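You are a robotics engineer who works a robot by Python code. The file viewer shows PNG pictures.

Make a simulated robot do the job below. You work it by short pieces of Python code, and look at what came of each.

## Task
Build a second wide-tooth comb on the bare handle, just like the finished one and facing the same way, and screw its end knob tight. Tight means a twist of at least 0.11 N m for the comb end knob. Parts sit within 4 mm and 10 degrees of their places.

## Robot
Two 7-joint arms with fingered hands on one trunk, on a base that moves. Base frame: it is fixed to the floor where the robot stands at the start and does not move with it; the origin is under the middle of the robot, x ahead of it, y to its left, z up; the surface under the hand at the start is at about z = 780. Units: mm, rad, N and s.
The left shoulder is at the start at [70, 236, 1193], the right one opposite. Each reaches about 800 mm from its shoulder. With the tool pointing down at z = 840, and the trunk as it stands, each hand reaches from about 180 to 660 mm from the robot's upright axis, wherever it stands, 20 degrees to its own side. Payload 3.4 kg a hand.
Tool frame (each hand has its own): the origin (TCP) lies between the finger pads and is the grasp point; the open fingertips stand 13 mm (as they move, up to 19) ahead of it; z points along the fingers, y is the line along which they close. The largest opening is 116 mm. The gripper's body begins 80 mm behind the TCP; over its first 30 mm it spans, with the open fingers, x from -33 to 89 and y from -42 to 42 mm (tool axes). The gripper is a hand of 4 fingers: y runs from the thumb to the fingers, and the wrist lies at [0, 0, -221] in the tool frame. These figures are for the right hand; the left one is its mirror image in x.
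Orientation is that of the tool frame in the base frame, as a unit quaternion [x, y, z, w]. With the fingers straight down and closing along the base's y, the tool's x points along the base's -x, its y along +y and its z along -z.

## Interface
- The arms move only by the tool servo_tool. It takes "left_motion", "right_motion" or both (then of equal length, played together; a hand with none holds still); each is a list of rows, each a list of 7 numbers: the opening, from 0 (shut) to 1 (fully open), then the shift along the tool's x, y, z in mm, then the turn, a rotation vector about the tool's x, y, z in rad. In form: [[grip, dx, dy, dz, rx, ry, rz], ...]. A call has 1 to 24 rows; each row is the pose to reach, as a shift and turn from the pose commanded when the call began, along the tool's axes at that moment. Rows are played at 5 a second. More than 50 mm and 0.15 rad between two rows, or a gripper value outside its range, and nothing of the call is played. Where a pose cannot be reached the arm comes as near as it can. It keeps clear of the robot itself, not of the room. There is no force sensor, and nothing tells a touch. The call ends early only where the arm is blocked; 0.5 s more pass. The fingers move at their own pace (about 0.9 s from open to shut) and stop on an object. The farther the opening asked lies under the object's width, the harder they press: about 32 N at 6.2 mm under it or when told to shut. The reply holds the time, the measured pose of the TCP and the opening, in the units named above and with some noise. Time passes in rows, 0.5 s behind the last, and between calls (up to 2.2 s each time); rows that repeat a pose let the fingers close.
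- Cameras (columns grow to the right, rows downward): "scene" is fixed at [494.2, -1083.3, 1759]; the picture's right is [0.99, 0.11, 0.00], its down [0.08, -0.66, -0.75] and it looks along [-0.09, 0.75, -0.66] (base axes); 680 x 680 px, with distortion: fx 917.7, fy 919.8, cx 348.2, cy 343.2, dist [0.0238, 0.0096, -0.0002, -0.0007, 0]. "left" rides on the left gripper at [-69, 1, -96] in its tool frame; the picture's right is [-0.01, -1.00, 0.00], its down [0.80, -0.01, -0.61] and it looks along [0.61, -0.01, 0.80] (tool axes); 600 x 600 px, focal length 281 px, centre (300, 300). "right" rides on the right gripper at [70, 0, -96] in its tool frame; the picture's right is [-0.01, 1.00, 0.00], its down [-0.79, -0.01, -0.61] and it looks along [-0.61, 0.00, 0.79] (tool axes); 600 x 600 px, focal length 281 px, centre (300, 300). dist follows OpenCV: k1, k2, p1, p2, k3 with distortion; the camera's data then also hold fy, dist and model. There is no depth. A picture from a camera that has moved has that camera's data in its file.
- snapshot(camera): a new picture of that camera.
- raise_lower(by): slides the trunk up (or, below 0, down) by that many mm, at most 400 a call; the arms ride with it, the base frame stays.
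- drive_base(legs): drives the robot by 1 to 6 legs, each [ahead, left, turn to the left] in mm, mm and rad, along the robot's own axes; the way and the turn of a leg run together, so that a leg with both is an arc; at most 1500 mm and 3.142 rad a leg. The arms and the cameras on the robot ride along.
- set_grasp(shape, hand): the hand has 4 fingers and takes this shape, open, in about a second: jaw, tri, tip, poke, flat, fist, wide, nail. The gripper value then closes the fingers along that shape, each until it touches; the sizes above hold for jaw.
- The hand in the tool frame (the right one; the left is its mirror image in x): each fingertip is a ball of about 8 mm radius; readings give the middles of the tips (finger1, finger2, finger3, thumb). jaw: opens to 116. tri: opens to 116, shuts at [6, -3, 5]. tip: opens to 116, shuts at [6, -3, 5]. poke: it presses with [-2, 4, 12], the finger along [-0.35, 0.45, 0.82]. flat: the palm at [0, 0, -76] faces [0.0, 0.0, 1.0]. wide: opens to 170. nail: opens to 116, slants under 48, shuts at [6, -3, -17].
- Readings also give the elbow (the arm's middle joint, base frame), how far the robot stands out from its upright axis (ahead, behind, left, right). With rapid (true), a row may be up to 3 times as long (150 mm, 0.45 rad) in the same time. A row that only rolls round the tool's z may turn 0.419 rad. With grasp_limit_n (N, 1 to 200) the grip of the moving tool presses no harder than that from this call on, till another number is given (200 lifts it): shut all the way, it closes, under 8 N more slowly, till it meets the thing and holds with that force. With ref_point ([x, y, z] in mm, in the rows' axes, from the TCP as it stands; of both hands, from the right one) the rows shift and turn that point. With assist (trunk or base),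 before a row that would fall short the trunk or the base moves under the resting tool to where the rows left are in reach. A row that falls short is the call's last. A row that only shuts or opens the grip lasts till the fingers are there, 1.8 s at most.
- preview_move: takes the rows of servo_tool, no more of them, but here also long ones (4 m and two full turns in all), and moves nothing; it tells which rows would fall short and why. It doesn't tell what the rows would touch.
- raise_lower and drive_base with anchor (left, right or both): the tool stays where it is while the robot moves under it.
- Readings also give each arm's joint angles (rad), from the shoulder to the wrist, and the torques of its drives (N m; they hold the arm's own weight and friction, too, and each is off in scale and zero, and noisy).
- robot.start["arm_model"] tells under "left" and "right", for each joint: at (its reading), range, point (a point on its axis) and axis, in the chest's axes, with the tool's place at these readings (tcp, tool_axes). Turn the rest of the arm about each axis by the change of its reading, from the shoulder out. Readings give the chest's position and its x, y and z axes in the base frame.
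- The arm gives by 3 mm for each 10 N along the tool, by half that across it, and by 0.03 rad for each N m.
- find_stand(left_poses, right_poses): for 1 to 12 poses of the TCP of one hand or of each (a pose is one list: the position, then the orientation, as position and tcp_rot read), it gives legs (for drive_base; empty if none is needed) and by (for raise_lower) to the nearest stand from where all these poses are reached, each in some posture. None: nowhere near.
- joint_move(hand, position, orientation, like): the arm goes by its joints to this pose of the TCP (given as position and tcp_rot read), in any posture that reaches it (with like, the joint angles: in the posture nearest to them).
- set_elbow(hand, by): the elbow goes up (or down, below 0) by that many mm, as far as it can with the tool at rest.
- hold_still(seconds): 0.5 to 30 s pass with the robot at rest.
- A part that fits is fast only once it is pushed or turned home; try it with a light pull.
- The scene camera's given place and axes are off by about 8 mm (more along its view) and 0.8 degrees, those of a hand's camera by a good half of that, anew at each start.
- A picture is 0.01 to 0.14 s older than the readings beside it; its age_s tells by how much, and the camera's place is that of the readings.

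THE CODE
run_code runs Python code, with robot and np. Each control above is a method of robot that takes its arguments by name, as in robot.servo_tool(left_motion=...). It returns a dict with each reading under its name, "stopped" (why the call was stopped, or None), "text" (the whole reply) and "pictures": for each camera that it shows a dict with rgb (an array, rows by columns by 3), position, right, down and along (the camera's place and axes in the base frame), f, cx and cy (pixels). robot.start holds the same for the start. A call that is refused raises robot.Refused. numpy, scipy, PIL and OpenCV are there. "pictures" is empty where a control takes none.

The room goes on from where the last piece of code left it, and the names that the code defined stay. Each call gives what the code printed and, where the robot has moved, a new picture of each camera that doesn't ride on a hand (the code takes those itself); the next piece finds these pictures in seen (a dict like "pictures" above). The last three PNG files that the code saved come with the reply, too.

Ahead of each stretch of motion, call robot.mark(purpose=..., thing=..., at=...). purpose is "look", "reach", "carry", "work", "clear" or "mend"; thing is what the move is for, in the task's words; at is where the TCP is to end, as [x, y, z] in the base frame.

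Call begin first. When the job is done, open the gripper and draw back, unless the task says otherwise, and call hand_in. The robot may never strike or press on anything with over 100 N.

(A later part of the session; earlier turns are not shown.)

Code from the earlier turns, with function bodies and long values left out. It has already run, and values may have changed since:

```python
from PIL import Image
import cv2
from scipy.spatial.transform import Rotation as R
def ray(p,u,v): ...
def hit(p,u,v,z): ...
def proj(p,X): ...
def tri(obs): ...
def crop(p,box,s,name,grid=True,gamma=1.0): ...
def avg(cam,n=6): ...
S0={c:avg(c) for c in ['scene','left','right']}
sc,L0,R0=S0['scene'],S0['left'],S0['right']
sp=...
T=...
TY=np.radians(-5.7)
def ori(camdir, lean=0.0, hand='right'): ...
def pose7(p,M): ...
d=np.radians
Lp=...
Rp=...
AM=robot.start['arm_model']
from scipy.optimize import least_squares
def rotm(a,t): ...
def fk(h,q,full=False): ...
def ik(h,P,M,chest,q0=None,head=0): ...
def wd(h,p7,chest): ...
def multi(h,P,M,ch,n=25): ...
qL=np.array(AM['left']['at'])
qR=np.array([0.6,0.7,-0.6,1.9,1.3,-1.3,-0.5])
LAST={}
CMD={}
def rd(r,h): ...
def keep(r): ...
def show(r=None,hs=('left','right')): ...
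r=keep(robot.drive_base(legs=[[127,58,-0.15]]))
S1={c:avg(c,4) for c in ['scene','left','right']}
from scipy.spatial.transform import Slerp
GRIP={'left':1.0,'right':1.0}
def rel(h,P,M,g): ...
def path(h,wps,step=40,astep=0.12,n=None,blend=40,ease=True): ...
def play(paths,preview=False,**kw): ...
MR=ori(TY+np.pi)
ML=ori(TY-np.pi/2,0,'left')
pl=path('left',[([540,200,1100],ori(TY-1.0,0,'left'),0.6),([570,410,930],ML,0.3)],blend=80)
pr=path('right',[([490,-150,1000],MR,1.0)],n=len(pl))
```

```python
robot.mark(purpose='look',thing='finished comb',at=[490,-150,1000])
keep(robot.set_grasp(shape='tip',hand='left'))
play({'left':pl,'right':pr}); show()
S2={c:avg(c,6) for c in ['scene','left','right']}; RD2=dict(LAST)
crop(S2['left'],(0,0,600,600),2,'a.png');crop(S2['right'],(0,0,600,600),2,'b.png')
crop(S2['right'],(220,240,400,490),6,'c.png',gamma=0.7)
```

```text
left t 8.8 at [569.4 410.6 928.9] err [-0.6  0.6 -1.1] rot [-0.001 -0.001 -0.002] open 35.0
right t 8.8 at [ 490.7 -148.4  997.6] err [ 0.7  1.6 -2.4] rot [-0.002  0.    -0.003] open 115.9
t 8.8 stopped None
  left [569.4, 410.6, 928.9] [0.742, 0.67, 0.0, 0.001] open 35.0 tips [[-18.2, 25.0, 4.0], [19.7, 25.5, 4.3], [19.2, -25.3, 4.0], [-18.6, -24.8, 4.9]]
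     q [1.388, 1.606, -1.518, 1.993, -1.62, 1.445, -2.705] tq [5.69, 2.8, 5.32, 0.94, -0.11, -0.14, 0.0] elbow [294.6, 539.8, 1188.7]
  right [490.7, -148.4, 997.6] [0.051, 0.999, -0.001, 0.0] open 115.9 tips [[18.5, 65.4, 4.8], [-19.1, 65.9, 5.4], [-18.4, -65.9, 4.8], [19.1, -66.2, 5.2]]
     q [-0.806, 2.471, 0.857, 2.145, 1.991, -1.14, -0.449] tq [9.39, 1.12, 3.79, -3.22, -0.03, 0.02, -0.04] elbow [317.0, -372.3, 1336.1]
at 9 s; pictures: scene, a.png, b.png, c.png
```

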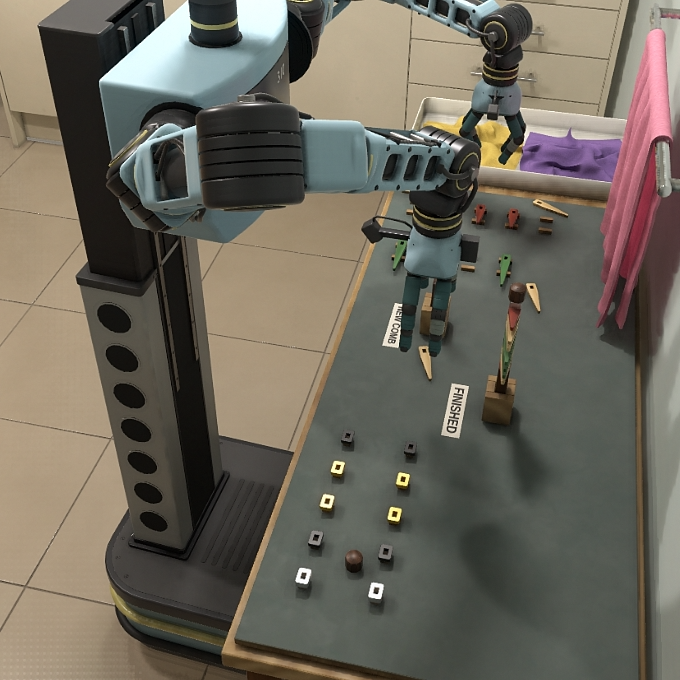

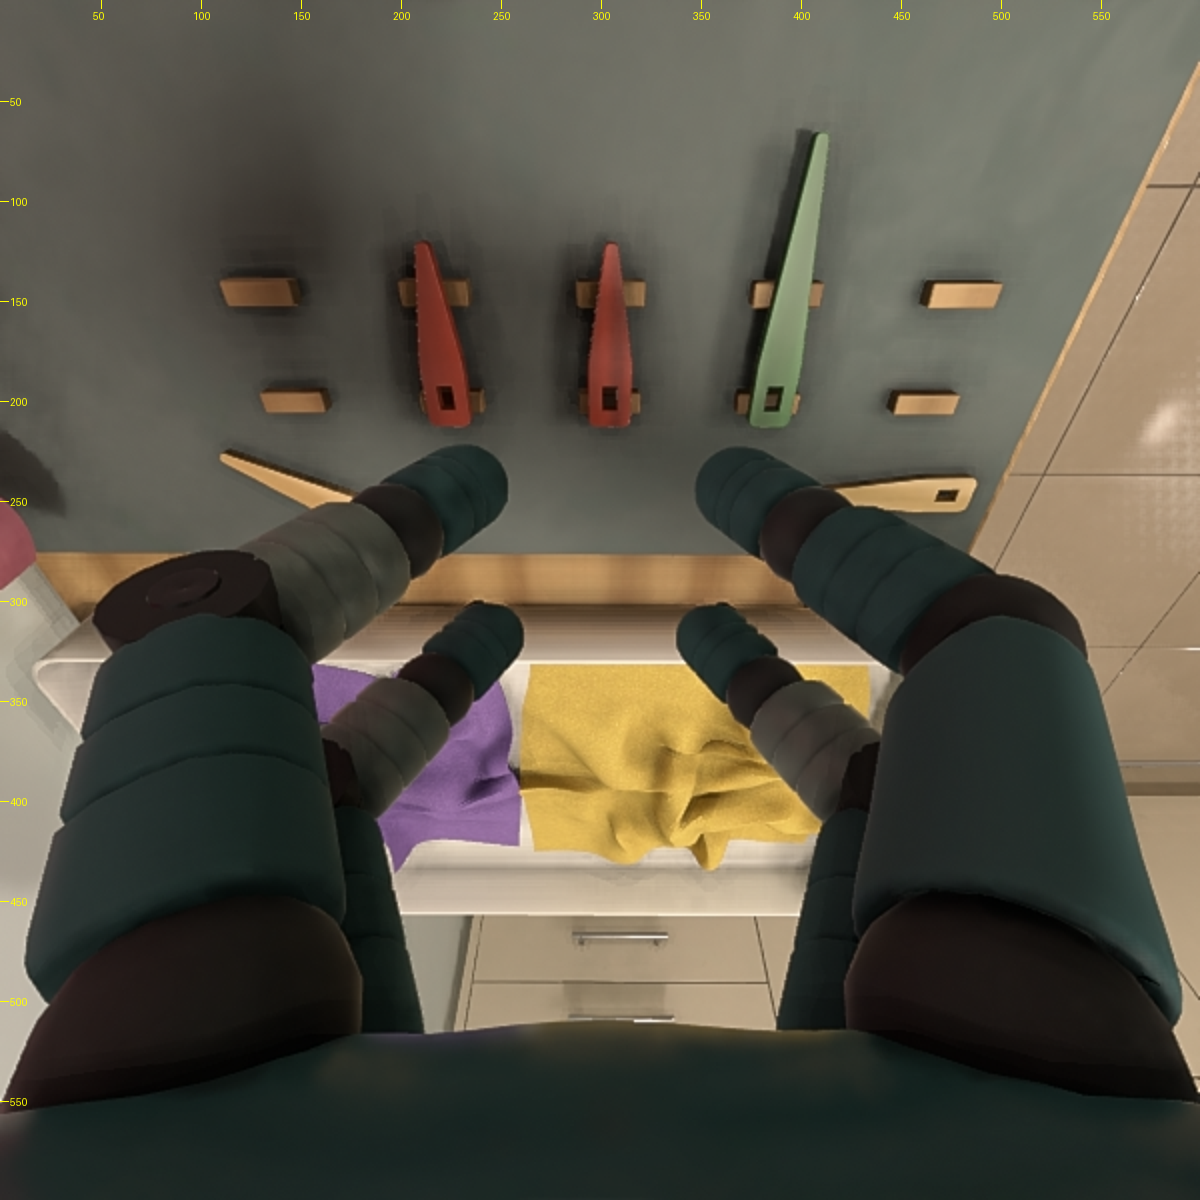

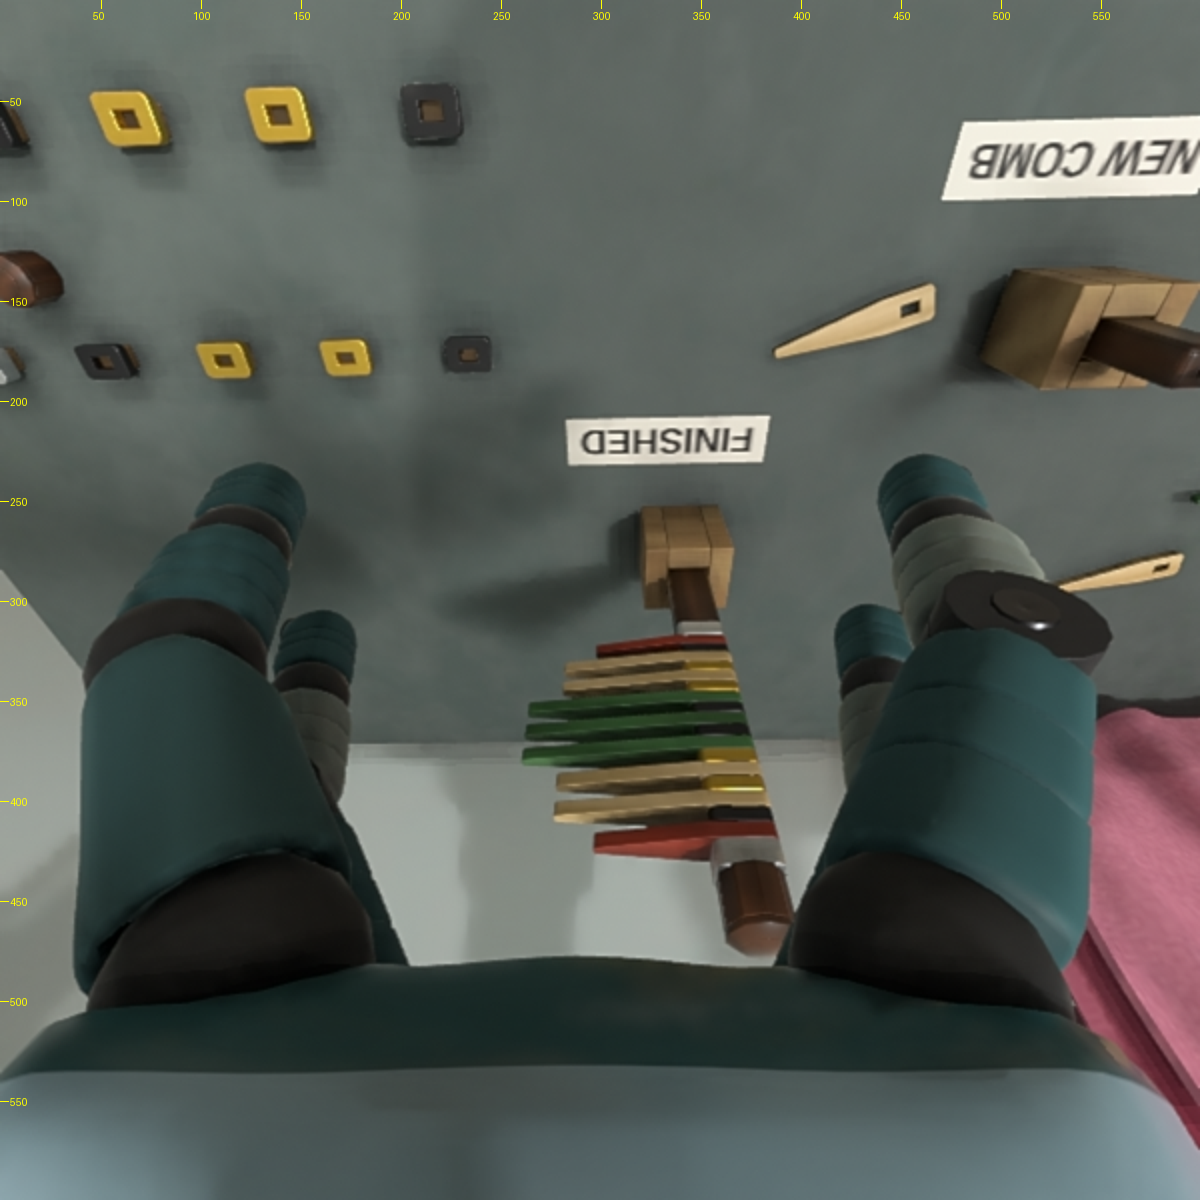

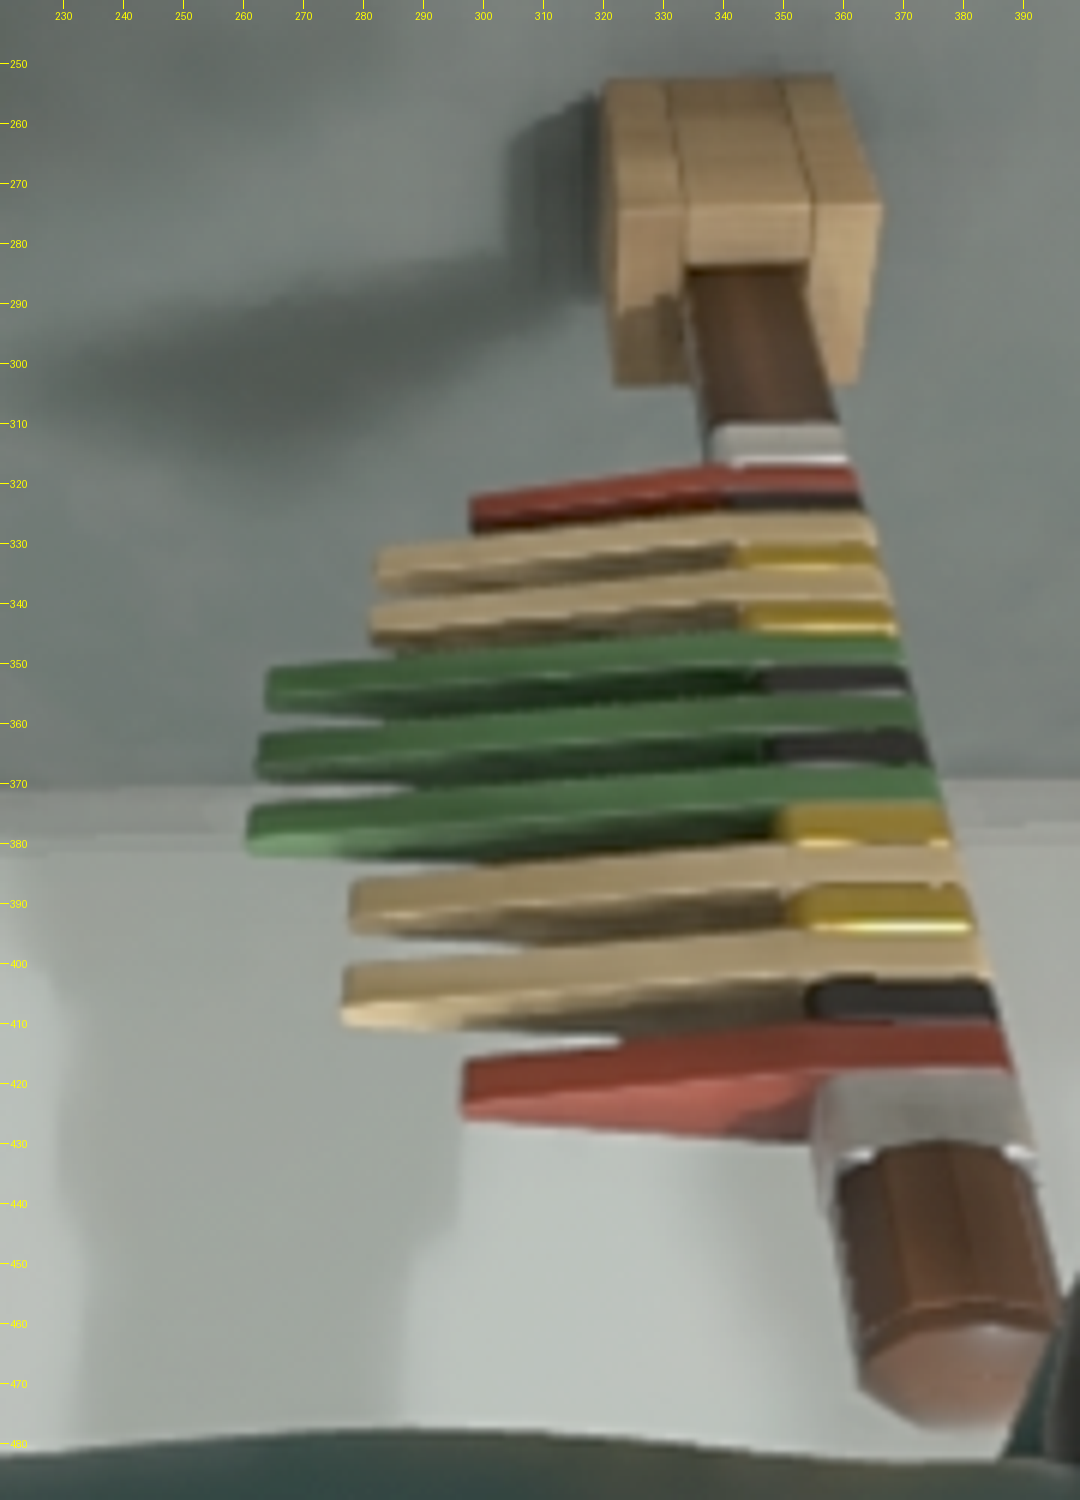

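```python
from PIL import ImageDraw
def rect(p,O,ex,ey,xr,yr,s=10,gamma=0.8,name=None,grid=5):
    xs=np.arange(xr[0],xr[1],1/s)+0.5/s;ys=np.arange(yr[0],yr[1],1/s)+0.5/s
    X,Y=np.meshgrid(xs,ys);W=np.array(O)+X.reshape(-1,1)*ex+Y.reshape(-1,1)*ey
    uv=proj(p,W).astype(np.float32)
    a=cv2.remap(p['rgb'],uv[:,0].reshape(X.shape),uv[:,1].reshape(X.shape),cv2.INTER_CUBIC)
    a=(255*(a/255.)**gamma).astype(np.uint8);im=Image.fromarray(a);d=ImageDraw.Draw(im)
    if grid:
        for x in range(int(np.ceil(xr[0]/grid))*grid,int(xr[1])+1,grid):
            d.line([((x-xr[0])*s,0),((x-xr[0])*s,6)],fill=(255,255,0));d.text(((x-xr[0])*s-4,8),str(x),fill=(255,255,0))
        for y in range(int(np.ceil(yr[0]/grid))*grid,int(yr[1])+1,grid):
            d.line([(0,(y-yr[0])*s),(6,(y-yr[0])*s)],fill=(255,255,0));d.text((8,(y-yr[0])*s-5),str(y),fill=(255,255,0))
    if name: im.save(name)
    return im
def stack(ims,name,horiz=False):
    if horiz:
        o=Image.new('RGB',(sum(i.width for i in ims),max(i.height for i in ims)));x=0
        for i in ims:o.paste(i,(x,0));x+=i.width
    else:
        o=Image.new('RGB',(max(i.width for i in ims),sum(i.height for i in ims)));y=0
        for i in ims:o.paste(i,(0,y));y+=i.height
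    if name:o.save(name)
    return o
def az(a): return np.array([np.cos(a),np.sin(a),0.])
UP=np.array([0,0,1.])
L2,R2=S2['left'],S2['right']
e1=az(TY-np.pi/2);e2=np.cross(e1,UP)
ims=[]
for uv in [(305,198.5),(385.5,199)]:
    O=hit(L2,*uv,799);print(O);ims.append(rect(L2,O,e1,e2,(-18,90),(-18,18),12))
O=hit(R2,454.5,153.5,792);print(O);e=az(d(-78.5));ims.append(rect(R2,O,e,np.cross(e,UP),(-18,90),(-18,18),12))
stack(ims,'a.png')
ims=[]
for p,uv,z in [(R2,(215,55.5),804),(R2,(139,57.3),805),(S1['right'],(257.3,85.3),808)]:
    O=hit(p,*uv,z);print(O);ims.append(rect(p,O,e1,e2,(-18,18),(-18,18),12))
stack(ims,'b.png',True)
# side view of the finished comb on its near face
O=np.array([604.5,-113.5,0])-az(TY)*9
rect(R2,O,-e1,-UP,(-90,30),(-1030,-860),8,name='c.png',grid=5);
```

```text
[564.901 414.556 799.   ]
[501.127 420.755 799.   ]
[489.384   0.431 792.   ]
[ 394.762 -205.767  804.   ]
[ 389.189 -264.961  805.   ]
[ 373.539 -443.884  808.   ]
at 9 s; pictures: a.png, b.png, c.png
```

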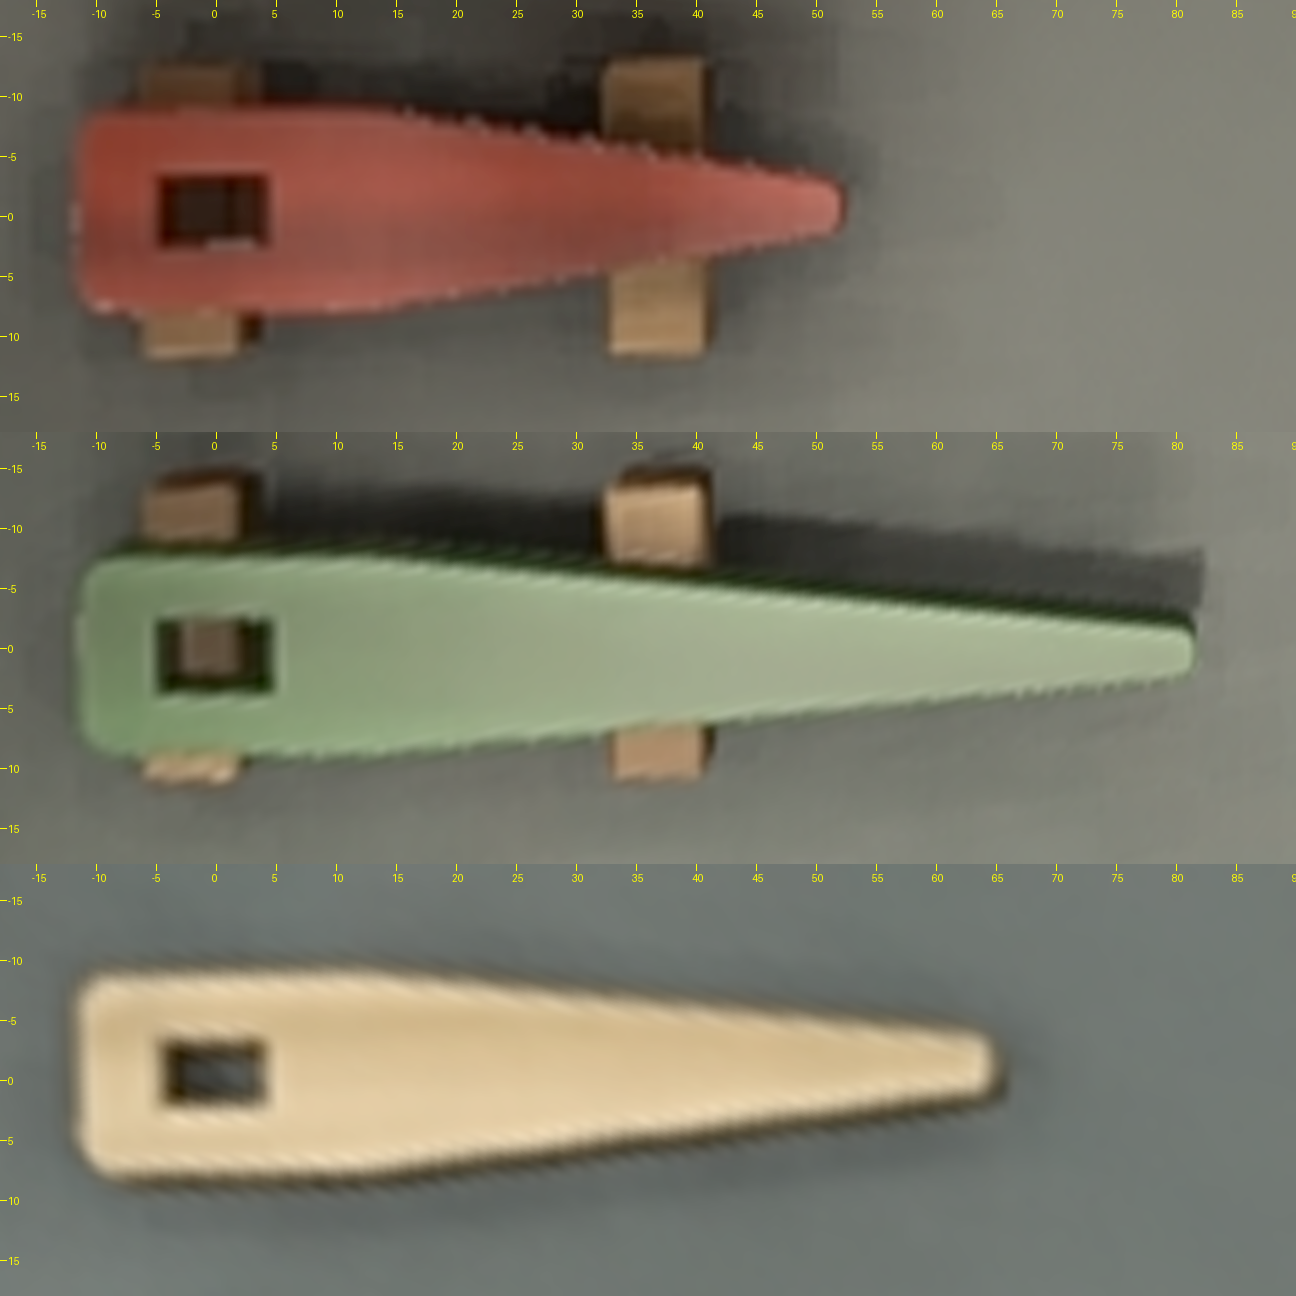

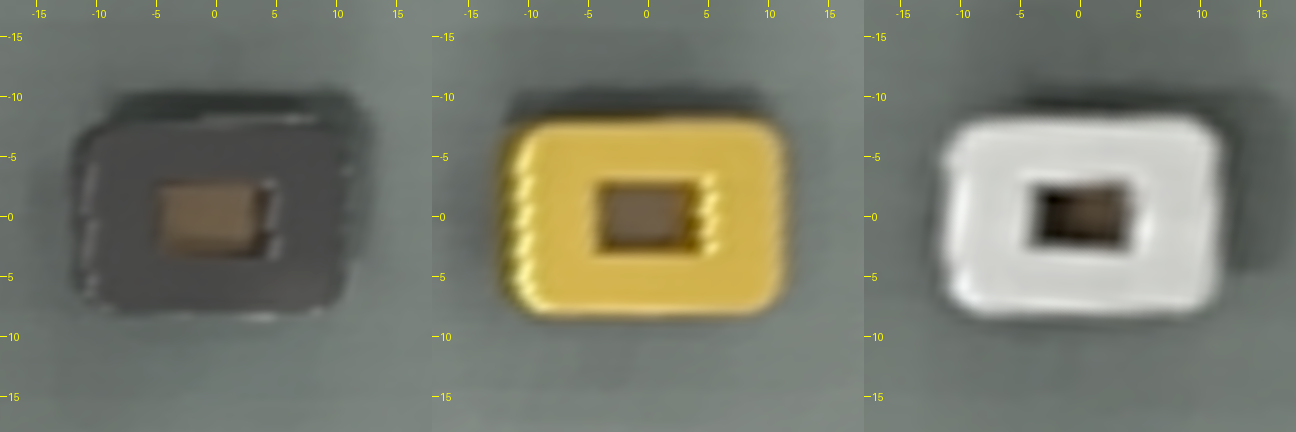

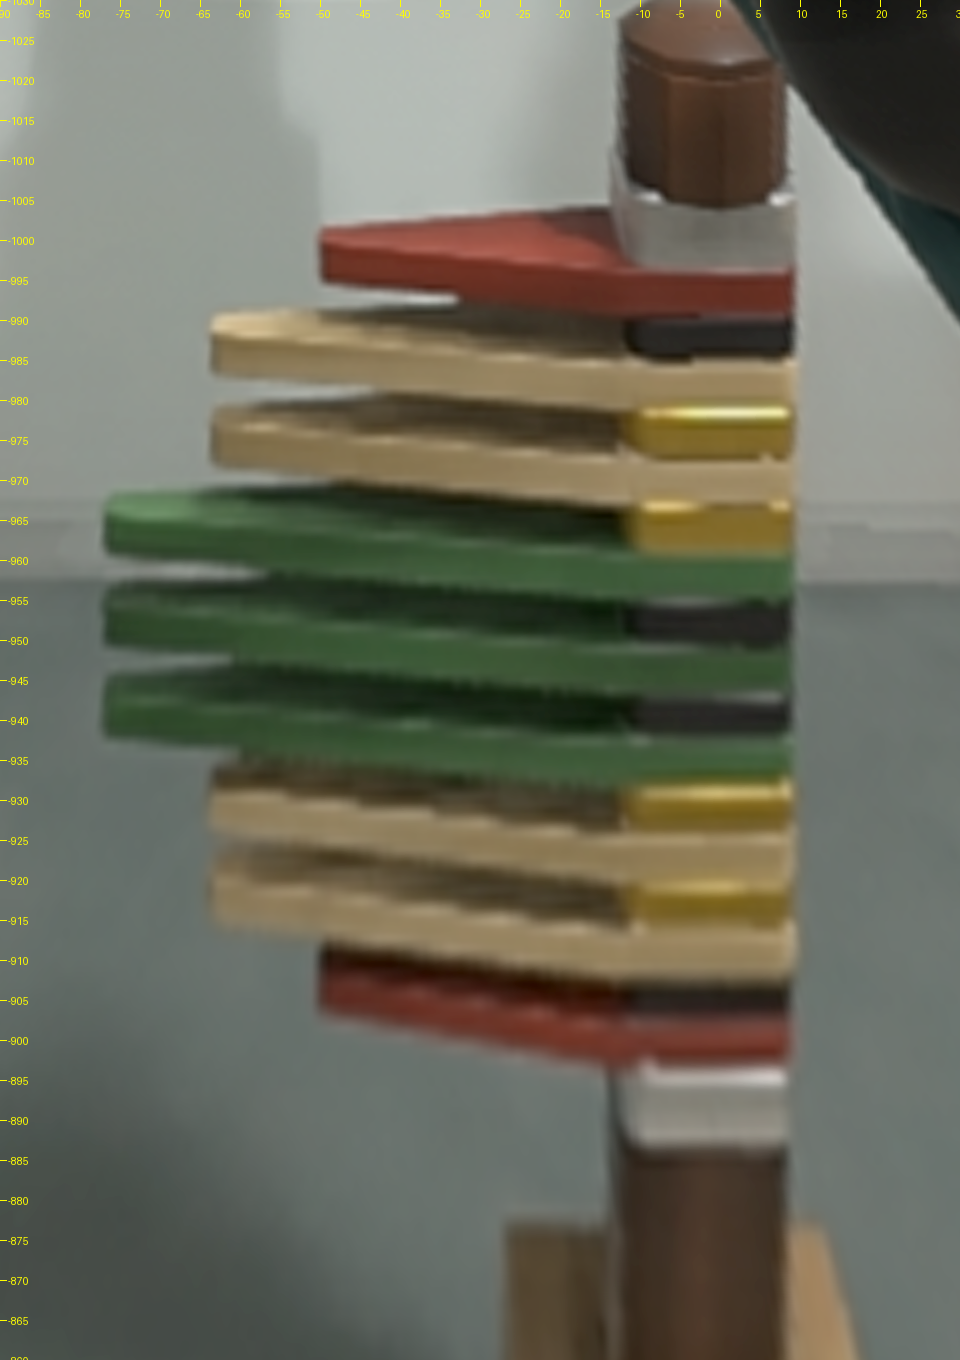

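```python
from scipy.ndimage import map_coordinates, gaussian_filter1d
LEN={'r':51.,'w':65.,'g':79.}
def seg(a,b,n,inward_left=True,m=0.12):
    a=np.array(a,float);b=np.array(b,float);t=np.linspace(m,1-m,n)[:,None];dd=(b-a)/np.linalg.norm(b-a)
    return np.c_[a+t*(b-a),np.tile([dd[1],-dd[0]],(n,1))]   # normal to the right of travel
def model(kind,hw=4.6,hh=3.1):
    H=[seg((-hw,-hh),(-hw,hh),5,m=.2),seg((-hw,hh),(hw,hh),7,m=.15),seg((hw,hh),(hw,-hh),5,m=.2),seg((hw,-hh),(-hw,-hh),7,m=.15)]
    if kind=='s':
        O=[seg((-11,-8),(11,-8),10,m=.2),seg((11,-8),(11,8),7,m=.27),seg((11,8),(-11,8),10,m=.2),seg((-11,8),(-11,-8),7,m=.27)]
    else:
        L=LEN[kind]
        O=[seg((-11,8),(-11,-8),7,m=.22),seg((-8,-8),(11,-8),9,m=.02),seg((14,-7.75),(L-2,-2.45),18,m=.02),seg((L-2,2.45),(14,7.75),18,m=.02),seg((11,8),(-8,8),9,m=.02),seg((L,-2),(L,2),3,m=.3)]
    H=np.vstack(H);O=np.vstack(O)
    return np.vstack([np.c_[H,np.ones(len(H))],np.c_[O,np.zeros(len(O))]])
def edges(p,X,N,rad):
    img=p['rgb'].astype(float)
    u=proj(p,X);un=proj(p,X+0.2*N)-u
    return u,un
def findedge(img,u,n,rad,sig=None):
    ts=np.arange(-rad-1,rad+1.01,0.25);tn=np.stack([-n[:,1],n[:,0]],1)
    prof=0
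    for o in (-0.7,0,0.7):
        q=u[:,None,:]+ts[None,:,None]*n[:,None,:]+o*tn[:,None,:]
        prof=prof+np.stack([map_coordinates(img[...,c],[q[...,1],q[...,0]],order=1,mode='nearest') for c in range(3)],-1)/3
    g=np.linalg.norm(gaussian_filter1d(prof,2,axis=1,order=1),axis=2)*4
    gw=g*np.exp(-0.5*(ts/(sig or rad*0.8))**2);gw[:,:4]=0;gw[:,-4:]=0
    pk=np.zeros_like(g,bool);pk[:,1:-1]=(g[:,1:-1]>=g[:,:-2])&(g[:,1:-1]>=g[:,2:])
    i=np.clip(np.argmax(gw*pk,1),1,len(ts)-2);k=np.arange(len(u))
    a,b,c=g[k,i-1],g[k,i],g[k,i+1];off=np.clip(0.5*(a-c)/(a-2*b+c-1e-9),-1,1)
    return ts[i]+off*0.25,b*(gw*pk).max(1).astype(bool)
def fitpart(p,kind,P,M,free=(0,1,5),rads=(4,3,2,1.5),mask=None,prior=None,wout=1.0):
    """P: centre of the hole on the top face; M: columns tip direction, side, up. free: of x,y,z,rx,ry,rz in the part's axes"""
    m=model(kind);img=np.sqrt(p['rgb'].astype(float)*255)
    if mask is not None: m=m[mask(m)]
    X0=np.c_[m[:,:2],np.zeros(len(m))];T0=np.c_[-m[:,3],m[:,2],np.zeros(len(m))];N0=np.c_[m[:,2:4],np.zeros(len(m))]
    P=np.array(P,float);x=np.zeros(len(free))
    def pose(x):
        v=np.zeros(6);v[list(free)]=x;return P+M@v[:3],M@R.from_rotvec(v[3:]/30).as_matrix()
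    for rad in rads:
        Pp,Mp=pose(x);W=Pp+X0@Mp.T;u=proj(p,W);t=proj(p,W+0.3*T0@Mp.T)-u;t/=np.linalg.norm(t,axis=1)[:,None]
        n=np.stack([t[:,1],-t[:,0]],1);n*=np.sign(np.sum(n*(proj(p,W+0.3*N0@Mp.T)-u),1))[:,None]
        off,st=findedge(img,u,n,rad);e=u+off[:,None]*n
        ok=(u>3).all(1)&(u<img.shape[0]-3).all(1)
        w=np.clip(st/12,0,1)*ok*np.where(m[:,4]>0,1,wout)
        def f(x):
            Pp,Mp=pose(x);r_=w*np.sum((proj(p,Pp+X0@Mp.T)-e)*n,1)
            return np.r_[r_,x*(0.01 if prior is None else np.array(prior))]
        s=least_squares(f,x,loss='soft_l1',f_scale=0.4);x=s.x
    Pp,Mp=pose(x);res=np.sum((e-proj(p,Pp+X0@Mp.T))*n,1)
    return dict(P=Pp,M=Mp,uv=proj(p,Pp)[0],rms=float(np.sqrt(np.sum(w*np.minimum(res**2,2))/w.sum())),e=e,w=w,u=proj(p,Pp+X0@Mp.T),res=res,m=m,yaw=np.degrees(np.arctan2(Mp[1,0],Mp[0,0])))
def drawfit(p,F,s=8,pad=12,gamma=0.75,extra=None):
    a=F['u'].min(0)-pad;b=F['u'].max(0)+pad;box=(int(a[0]),int(a[1]),int(b[0]),int(b[1]))
    im=crop(p,box,s,None,gamma=gamma);dr=ImageDraw.Draw(im)
    for q,e,w in zip(F['u'],F['e'],F['w']):
        x,y=(q-box[:2]+0.5)*s;dr.ellipse([x-1.5,y-1.5,x+1.5,y+1.5],fill=(0,255,255))
        if w>0.3:
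            x,y=(e-box[:2]+0.5)*s;dr.ellipse([x-1,y-1,x+1,y+1],fill=(255,0,255))
    return im
def Mz(a): return np.stack([az(a),np.cross(UP,az(a)),UP],1)
PARTS={'k1':('s',(394.6,-204,804),-95.7),'y1':('s',(389,-264.5,805),-95.7),'y2':('s',(383,-324.5,805),-95.7),'k2':('s',(377,-384,804),-95.7),'w1':('s',(372,-444,808),-95.7),
'k3':('s',(484,-213,804),-95.7),'y3':('s',(478,-273,805),-95.7),'y4':('s',(472,-333,805),-95.7),'k4':('s',(466,-393,804),-95.7),'w2':('s',(460,-453,808),-95.7),
'wA':('w',(424,474,793),-9),'gB':('g',(502,421,799),-95.7),'rC':('r',(565,414,799),-95.7),'rD':('r',(627,408,799),-95.7),'wE':('w',(680,457,793),-39),
'gF':('g',(433,286,799),-95.7),'gG':('g',(619,262,799),-95.7),'wH':('w',(663,190,793),-81.5),'wI':('w',(490,2,793),-78.5)}
views={'L0':S0['left'],'R0':S0['right'],'L1':S1['left'],'R1':S1['right'],'L2':L2,'R2':R2,'sc':sc}
clk={'L0':{k:v[1] for k,v in sp.items() if v[1]},'R0':{k:v[2] for k,v in sp.items() if k!='k3'},'sc':{k:v[0] for k,v in sp.items()},
'L1':{'k3':(399.5,161),'y3':(445,159.5),'y4':(490,157.5),'k4':(535,154.5),'w2':(583,153),'k1':(390,223.5),'y1':(429,223),'k2':(508.5,219.5),'w1':(550,219),'wI':(247.5,179),'wH':(45.5,45.5),'gG':(15,104)},
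'R1':{'w1':(257.3,85.3),'k2':(314.3,81),'y2':(373,76),'y1':(432,71),'k1':(492,66),'w2':(268.7,177),'k4':(316.5,172.5),'y4':(366,169.3),'y3':(416,166),'k3':(466,162)},
'R2':{'k1':(215,55.5),'y1':(139,57.3),'y2':(63,59.3),'k3':(233.5,177),'y3':(172.5,178.7),'y4':(111.5,180),'k4':(51.5,180.5),'wI':(454.5,153.5),'wH':(580.5,283)},
'L2':{'rC':(305,198.5),'gB':(385.5,199),'rD':(223,199),'wA':(473,247.5)}}
clk['L0'].update(wI=(240.5,64),gF=(26,122));clk['R0'].update(wI=(583,235.5))
clk['sc'].update({k:v[0] for k,v in T.items()})
OBS=[];ims=[]
for vn,dct in clk.items():
    p=views[vn];row=[]
    for k,uv in dct.items():
        kind,P,yaw=PARTS[k];F=fitpart(p,kind,hit(p,*uv,P[2]),Mz(d(yaw)),rads=(2.5,2,1.5) if kind!='s' else (1.5,1.5))
        OBS.append((vn,k,F['uv']));row.append(f"{k} {(F['uv']-uv).round(1)} {F['rms']:.2f} {F['yaw']:.1f}")
        if vn=='L2' or (vn=='R2' and k in('k1','y1')): ims.append(drawfit(p,F,6))
    print(vn,'; '.join(row))
stack(ims,'a.png',True);
```

```text
L0 k1 [-0.1  0.5] 0.59 -100.3; y1 [-0.8  0.3] 0.20 -95.6; y2 [-0.5  0.3] 0.20 -95.2; k2 [-0.3  1. ] 0.37 -96.1; w1 [0.6 0.5] 0.34 -94.2; k3 [-0.3 -0. ] 0.43 -96.0; y3 [-0.1 -0.1] 0.35 -95.7; y4 [-0.7  0.1] 0.31 -95.5; k4 [0.3 0.6] 0.36 -96.5; wI [-0.4 -0.2] 0.24 -78.0; gF [0.3 0.4] 0.34 -95.3
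R0 k1 [0.1 0.4] 0.44 -98.5; y1 [-0.1 -0.2] 0.30 -95.3; y2 [-0.2 -0.5] 0.32 -95.1; k2 [ 0.9 -0.2] 0.54 -96.0; w1 [-0.2 -0.2] 0.43 -94.7; y3 [-0.7  0.1] 0.40 -94.7; y4 [-0.2 -0.3] 0.46 -94.9; k4 [0.  0.6] 0.50 -97.3; w2 [-0.2 -0.2] 0.41 -94.9; wI [-0.4  0.1] 0.30 -78.1
sc k1 [0.2 0.3] 0.46 -98.5; y1 [ 0.1 -0.2] 0.16 -96.4; y2 [0.2 0. ] 0.19 -96.4; k2 [0. 0.] 0.29 -95.9; w1 [0. 0.] 0.19 -95.9; k3 [0.3 0.5] 0.47 -91.2; y3 [0.4 0. ] 0.21 -96.6; y4 [ 0.3 -0.1] 0.17 -96.6; k4 [0.4 0.3] 0.25 -97.9; w2 [0. 0.] 0.17 -95.6; wA [-0.4 -0.3] 0.42 -7.6; gB [-0.5 -0.3] 0.37 -94.6; rC [-0.5 -0.2] 0.32 -97.0; rD [-0.4 -0.5] 0.33 -96.3; wE [-0.2  0.2] 0.25 -36.1; gF [-0.1  0.1] 0.34 -96.7; gG [-0.4 -0.7] 0.40 -96.0; wH [-0.2  0.1] 0.21 -80.8; wI [-0.2 -0.3] 0.19 -78.8
L1 k3 [0.2 0.9] 0.60 -94.6; y3 [-0.   0.5] 0.17 -96.7; y4 [0.3 0.3] 0.22 -95.0; k4 [1.2 0.7] 0.53 -95.3; w2 [1.  0.9] 0.24 -95.5; k1 [-0.1 -0. ] 0.66 -98.0; y1 [0.2 0.6] 0.19 -96.5; k2 [-0.   0.9] 0.36 -94.4; w1 [0.  0.5] 0.21 -96.7; wI [-0.1  0.5] 0.20 -78.0; wH [-0.4  0.3] 0.25 -79.8; gG [0.5 0.5] 0.37 -95.2
R1 w1 [-0.2 -0. ] 0.49 -95.3; k2 [ 0.1 -0.4] 0.48 -96.6; y2 [-0.3 -0.3] 0.28 -94.8; y1 [-0.4 -0.2] 0.28 -95.6; k1 [-0.8 -0.1] 0.42 -95.4; w2 [-0.2 -0.2] 0.42 -95.7; k4 [-0.1 -0.1] 0.54 -96.9; y4 [-0.  -0.1] 0.35 -94.9; y3 [-0.4 -0.3] 0.30 -96.6; k3 [-0.2  0.2] 0.38 -93.2
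R2 k1 [-0.  -0.3] 0.56 -95.0; y1 [-0.2 -0.2] 0.22 -95.2; y2 [-0.1 -0.2] 0.38 -95.4; k3 [ 0.3 -0.2] 0.63 -95.5; y3 [-0.1 -0.1] 0.29 -93.8; y4 [0. 0.] 0.26 -95.6; k4 [-0.5  0.2] 0.45 -94.1; wI [0.3 0.4] 0.29 -77.8; wH [-0.4  0.5] 0.37 -80.0
L2 rC [-0.7  0.3] 0.55 -95.5; gB [0.7 0.4] 0.28 -95.5; rD [-0.5 -0.4] 0.54 -95.4; wA [ 0.1 -0.1] 0.48 -5.5
at 9 s; pictures: none, as the robot has not moved
```

```python
CAM0={}
for h in ('left','right'):
    ts=[];Rs=[]
    for r_,S_ in ((robot.start,S0),(RD2,S2)):
        P,M=rd(r_,h);p=S_[h];ts.append(M.T@(p['position']-P));Rs.append(M.T@np.stack([p['right'],p['down'],p['along']],1))
    print(h,np.array(ts));CAM0[h]=(np.mean(ts,0),R.from_matrix(Rs).mean().as_matrix());print(CAM0[h][1], (R.from_matrix(Rs[0].T@Rs[1]).as_rotvec()))
def toolcam(h,rgb,c=None):
    t,Q=(c or CAM0)[h];return dict(rgb=rgb,position=t,right=Q[:,0],down=Q[:,1],along=Q[:,2],f=281.4,cx=300.,cy=300.)
def fitball(p,C,a0,a1,r=8.0,rads=(8,5,3,2)):
    img=np.sqrt(p['rgb'].astype(float)*255);x=np.r_[proj(p,C)[0],r/np.linalg.norm(C-p['position'])]
    th=np.radians(np.linspace(a0,a1,30))
    def pts(x):
        dd=ray(p,x[0],x[1]);a=p['right']-dd*(dd@p['right']);a/=np.linalg.norm(a);b=np.cross(dd,a)
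        return proj(p,p['position']+100*(dd*np.sqrt(1-x[2]**2)+x[2]*(np.outer(np.cos(th),a)-np.outer(np.sin(th),b))))
    for rad in rads:
        u=pts(x);n=u-x[:2];n/=np.linalg.norm(n,axis=1)[:,None];off,st=findedge(img,u,n,rad,sig=rad*2);e=u+off[:,None]*n;w=np.clip(st/10,0,1)
        x=least_squares(lambda x:w*np.sum((pts(x)-e)*n,1),x,loss='soft_l1',f_scale=.4,x_scale=[1,1,.003]).x
    return dict(uv=x[:2],r=x[2]*np.linalg.norm(C-p['position']),u=pts(x),e=e,w=w)
TIPOBS=[];ims=[]
for h,S_,r_ in (('left',S0,robot.start),('left',S1,robot.start),('left',S2,RD2),('right',S0,robot.start),('right',S2,RD2)):
    p=toolcam(h,S_[h]['rgb']);row=[]
    for C in np.array(r_[h+'_fingertips']):
        u=proj(p,C)[0];a=(-15,145) if u[0]<300 else (35,195)
        if r_[h+'_opening']<50: a=(-35,125) if u[0]<300 else (55,215)
        F=fitball(p,C,*a);print(h,C,u.round(1),F['uv'].round(1),round(F['r'],2));TIPOBS.append((h,C,F['uv']));row.append(drawfit(p,F,4))
    ims.append(stack(row,None,True))
stack(ims,'b.png');
```

```text
left [[-69.51    1.39  -95.237]
 [-67.854  -0.571 -97.11 ]]
[[-0.009  0.795  0.606]
 [-1.    -0.008 -0.006]
 [ 0.    -0.606  0.795]] [ 0.    -0.    -0.002]
right [[ 69.893  -0.4   -96.46 ]
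 [ 70.739   0.606 -96.809]]
[[-0.01  -0.794 -0.607]
 [ 1.    -0.007 -0.007]
 [ 0.001 -0.607  0.794]] [-0.    -0.003 -0.001]
left [-19.   65.7   5.1] [132.3 242.8] [123.4 241.8] 7.95
left [19.1 66.3  5.3] [159.5 316.4] [153.  318.4] 8.5
code15:15: RuntimeWarning: invalid value encountered in sqrt
  return proj(p,p['position']+100*(dd*np.sqrt(1-x[2]**2)+x[2]*(np.outer(np.cos(th),a)-np.outer(np.sin(th),b))))
left [ 18.6 -66.5   5.1] [439.  317.9] [445.2 320. ] 8.29
left [-18.8 -65.9   5. ] [466.8 246.3] [476.8 245.1] 8.08
left [-19.   65.7   5.1] [132.3 242.8] [123.  242.2] 8.1
left [19.1 66.3  5.3] [159.5 316.4] [152.7 318.7] 8.65
left [ 18.6 -66.5   5.1] [439.  317.9] [445.2 320.1] 8.31
left [-18.8 -65.9   5. ] [466.8 246.3] [476.8 245.1] 8.09
left [-18.2  25.    4. ] [236.  246.9] [232.4 243.4] 8.18
left [19.7 25.5  4.3] [245.3 319.3] [242.3 318.6] 8.86
left [ 19.2 -25.3   4. ] [352.6 319.7] [356.6 319.4] 8.8
left [-18.6 -24.8   4.9] [362.8 246. ] [368.3 244.3] 8.2
right [18.5 65.4  4.8] [466.3 247.2] [459.9 246.3] 7.87
right [-19.1  65.9   5.4] [439.4 317.9] [435.2 318.7] 8.38
right [-18.4 -65.9   4.8] [164.5 319.5] [160.2 321. ] 7.85
right [ 19.1 -66.2   5.2] [135.7 248.3] [130.9 250.8] 7.75
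right [18.5 65.4  4.8] [466.3 247.2] [460.4 247.1] 7.91
right [-19.1  65.9   5.4] [439.4 317.9] [434.9 318.5] 8.19
right [-18.4 -65.9   4.8] [164.5 319.5] [159.9 321.1] 7.83
right [ 19.1 -66.2   5.2] [135.7 248.3] [130.7 251.1] 7.75
at 9 s; pictures: b.png
```

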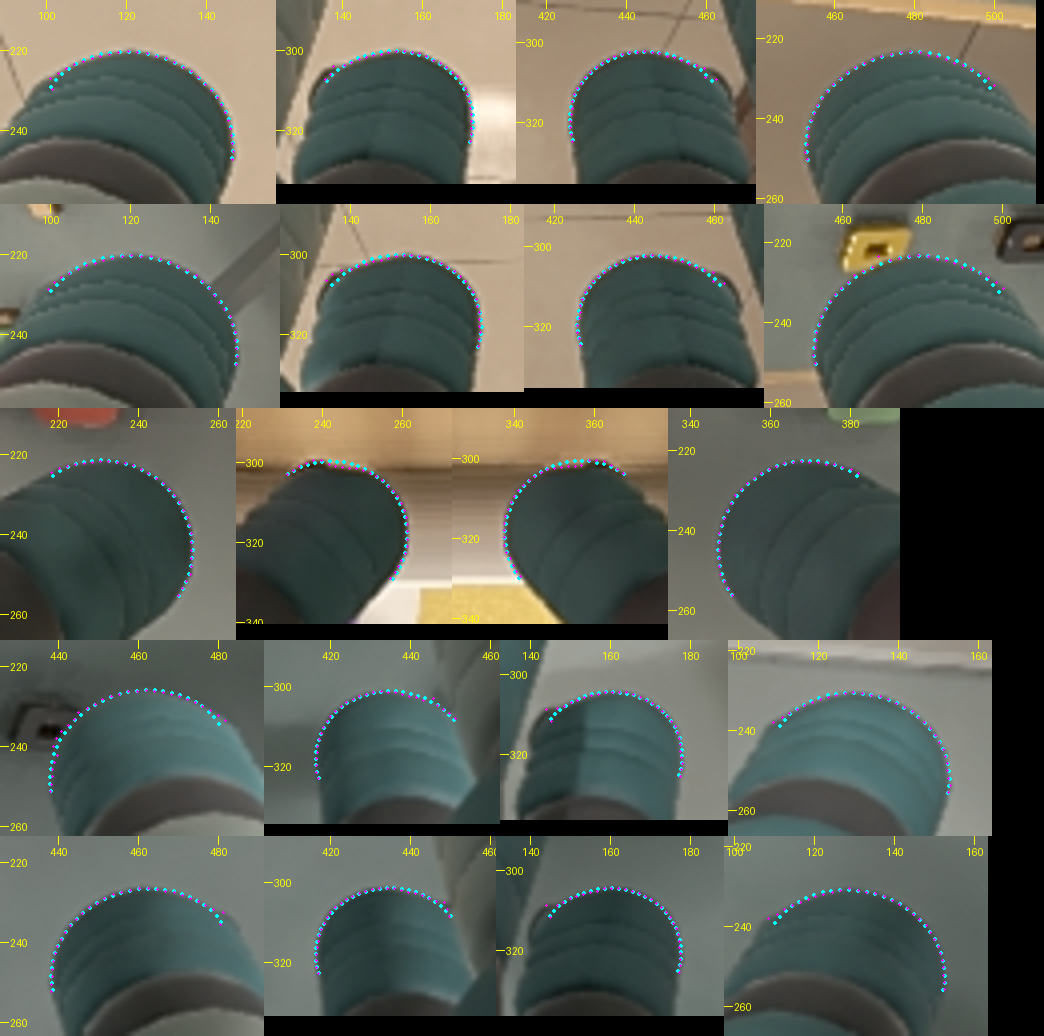

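View /workdir/runs/start0/a.png

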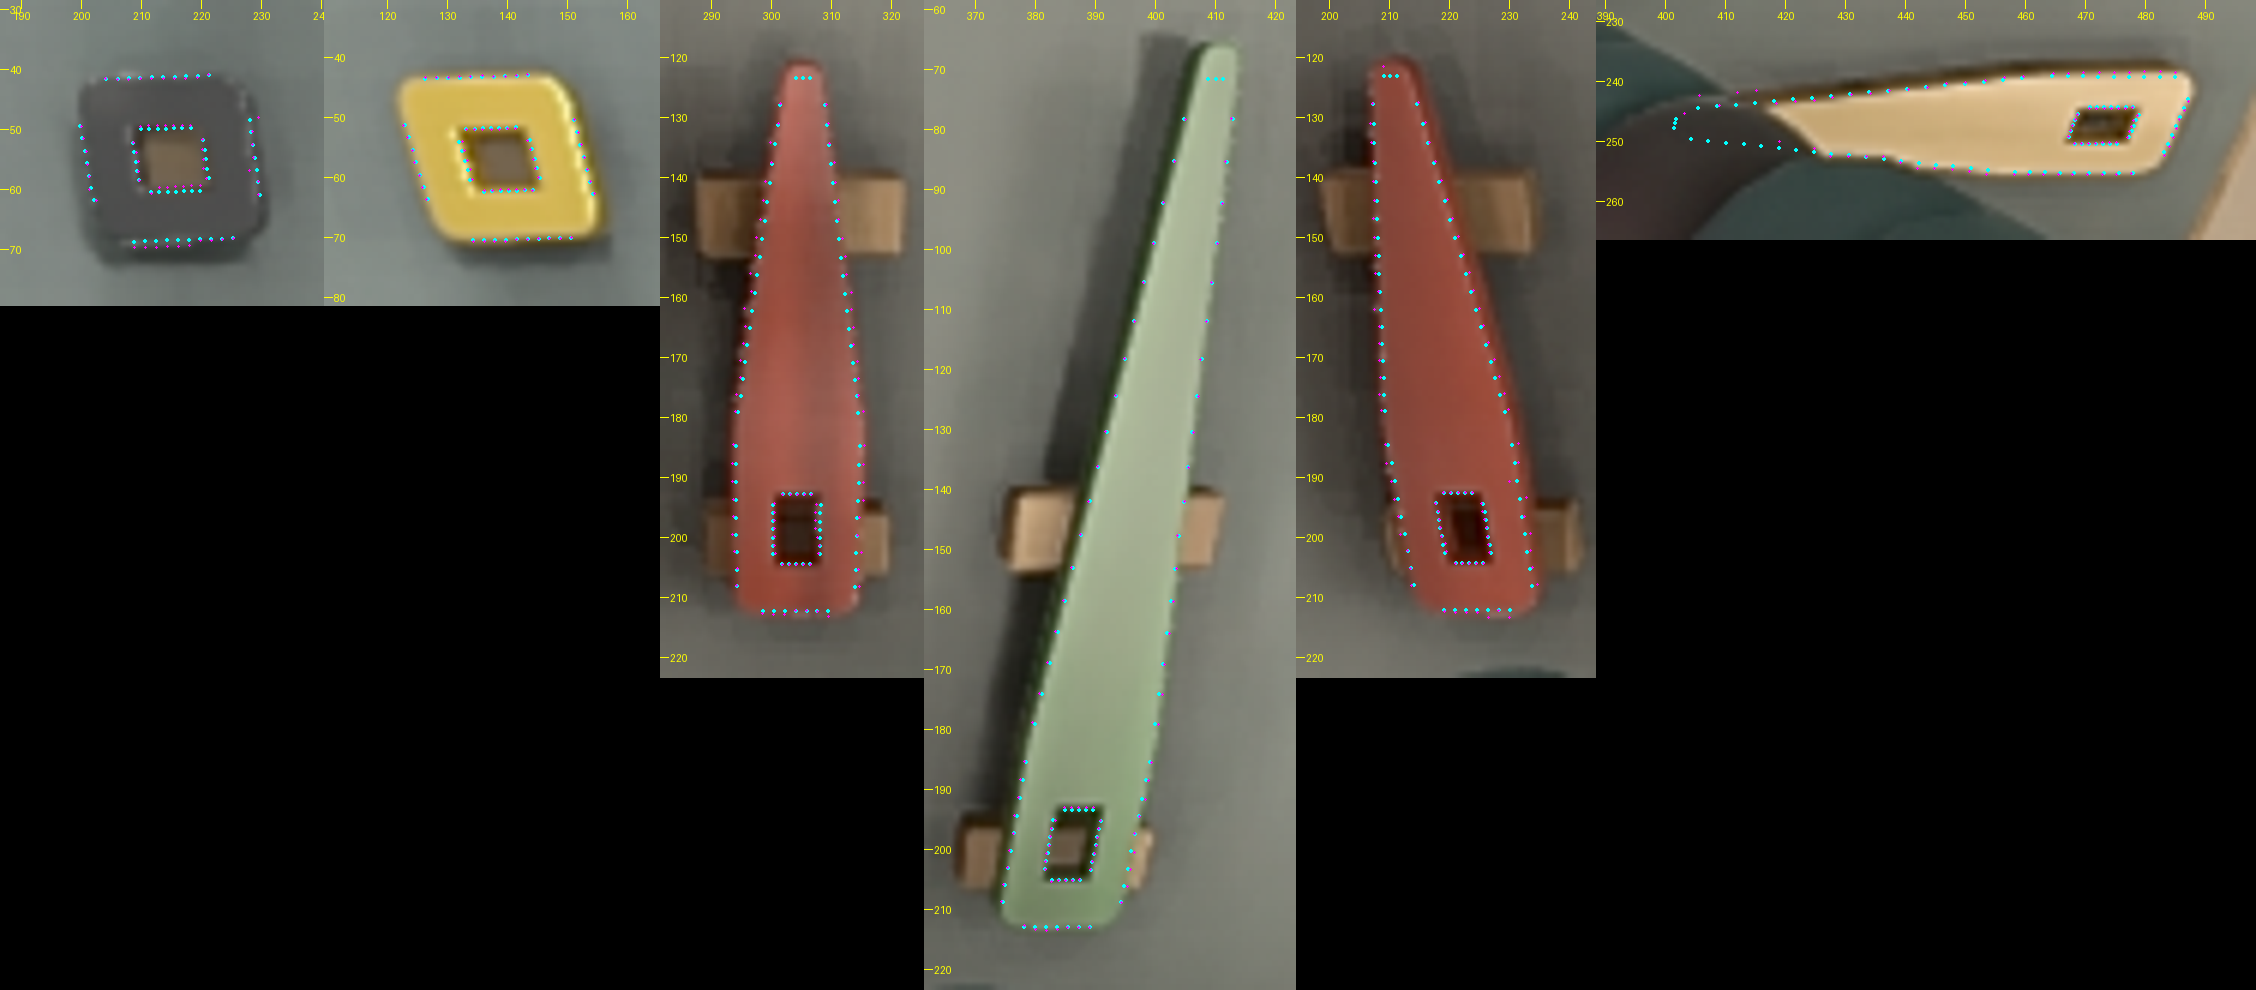

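```python
for h in ('left','right'):
    p=robot.snapshot(camera=h)['pictures'][h]
    print(h,p['position'],S2[h]['position'],p['along'],S2[h]['along'],p['right'],S2[h]['right'],p['age_s'])
    print('cmd',CMD[h][0]+CMD[h][1]@CAM0[h][0], 'read',rd(RD2,h)[0]+rd(RD2,h)[1]@CAM0[h][0])
    g=lambda q:cv2.cvtColor(q['rgb'],cv2.COLOR_RGB2GRAY).astype(np.float32)[:220]
    print(cv2.phaseCorrelate(g(p),g(S2[h])))
    P,M=rd(dict(left_position=[521.1,-79.3,1130.2],left_tcp_rot=[0.074,0.997,0.001,-0.001],right_position=[448.3,-411.8,1081.2],right_tcp_rot=[0.074,0.997,0.002,-0.001]),h)
    print('S1',M.T@(S1[h]['position']-P))
print(RD2['text'])
r=robot.preview_move(left_motion=[[0.3,0,0,0,0,0,0]],right_motion=[[1,0,0,0,0,0,0]]);print(r)
```

```text
left [ 561.8  343.3 1026.1] [ 561.8  343.3 1026.1] [ 0.057  0.603 -0.796] [ 0.057  0.603 -0.796] [-0.996  0.091 -0.002] [-0.996  0.091 -0.002] 0.028
cmd [ 563.586  341.617 1026.173] read [ 562.692  342.375 1025.166]
((0.0012677949752060158, 0.497274046749979), 0.9786035673070836)
S1 [-68.085   0.564 -96.445]
right [ 420.4 -140.4 1094.4] [ 420.4 -140.4 1094.4] [ 0.603 -0.072 -0.794] [ 0.603 -0.072 -0.794] [ 0.112  0.994 -0.005] [ 0.112  0.994 -0.005] 0.025
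cmd [ 420.042 -142.914 1096.635] read [ 420.77  -140.944 1094.227]
((-0.006061459778891276, 0.4978921130769294), 0.9868485514322917)
S1 [ 69.18    1.09  -94.538]
t: 8.8
left_position: [569.4, 410.6, 928.9]
left_tcp_rot: [0.742, 0.67, 0.0, 0.001]
left_opening: 35.0
left_shape: tip
left_fingertips: [[-18.2, 25.0, 4.0], [19.7, 25.5, 4.3], [19.2, -25.3, 4.0], [-18.6, -24.8, 4.9]]
left_joint angles: [1.388, 1.606, -1.518, 1.993, -1.62, 1.445, -2.705]
left_joint torques: [5.69, 2.8, 5.32, 0.94, -0.11, -0.14, 0.0]
left_elbow: [294.6, 539.8, 1188.7]
right_position: [490.7, -148.4, 997.6]
right_tcp_rot: [0.051, 0.999, -0.001, 0.0]
right_opening: 115.9
right_shape: tip
right_fingertips: [[18.5, 65.4, 4.8], [-19.1, 65.9, 5.4], [-18.4, -65.9, 4.8], [19.1, -66.2, 5.2]]
right_joint angles: [-0.806, 2.471, 0.857, 2.145, 1.991, -1.14, -0.449]
right_joint torques: [9.39, 1.12, 3.79, -3.22, -0.03, 0.02, -0.04]
right_elbow: [317.0, -372.3, 1336.1]
left joints allow a turn about the tool's z of: [0.175, -5.585]
right joints allow a turn about the tool's z of: [3.491, -2.618]
trunk travel left (down, up): [-700.0, 240.0]
robot x, y, heading: [132.1, 51.0, -0.147]
stands out: [443.0, 263.0, 571.0, 462.0]
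chest position: [133.8, 48.8, 1192.2]
chest axes: [[0.989, -0.1482, -0.002], [0.1482, 0.989, -0.0009], [0.0021, 0.0006, 1.0]]
{'stopped': None, 'text': 'every row is in reach\nleft fingertips at the last pose, as now bent (base frame): [[594.0, 390.0, 926.0], [597.0, 427.0, 925.0], [548.0, 432.0, 926.0], [544.0, 395.0, 925.0]]\nright fingertips at the last pose, as now bent (base frame): [[477.0, -81.0, 993.0], [515.0, -85.0, 993.0], [502.0, -216.0, 993.0], [464.0, -213.0, 993.0]]', 'every row is in reach': '', 'left fingertips at the last pose, as now bent (base frame)': [[594.0, 390.0, 926.0], [597.0, 427.0, 925.0], [548.0, 432.0, 926.0], [544.0, 395.0, 925.0]], 'right fingertips at the last pose, as now bent (base frame)': [[477.0, -81.0, 993.0], [515.0, -85.0, 993.0], [502.0, -216.0, 993.0], [464.0, -213.0, 993.0]], 'pictures': {}}
at 9 s; pictures: scene
```

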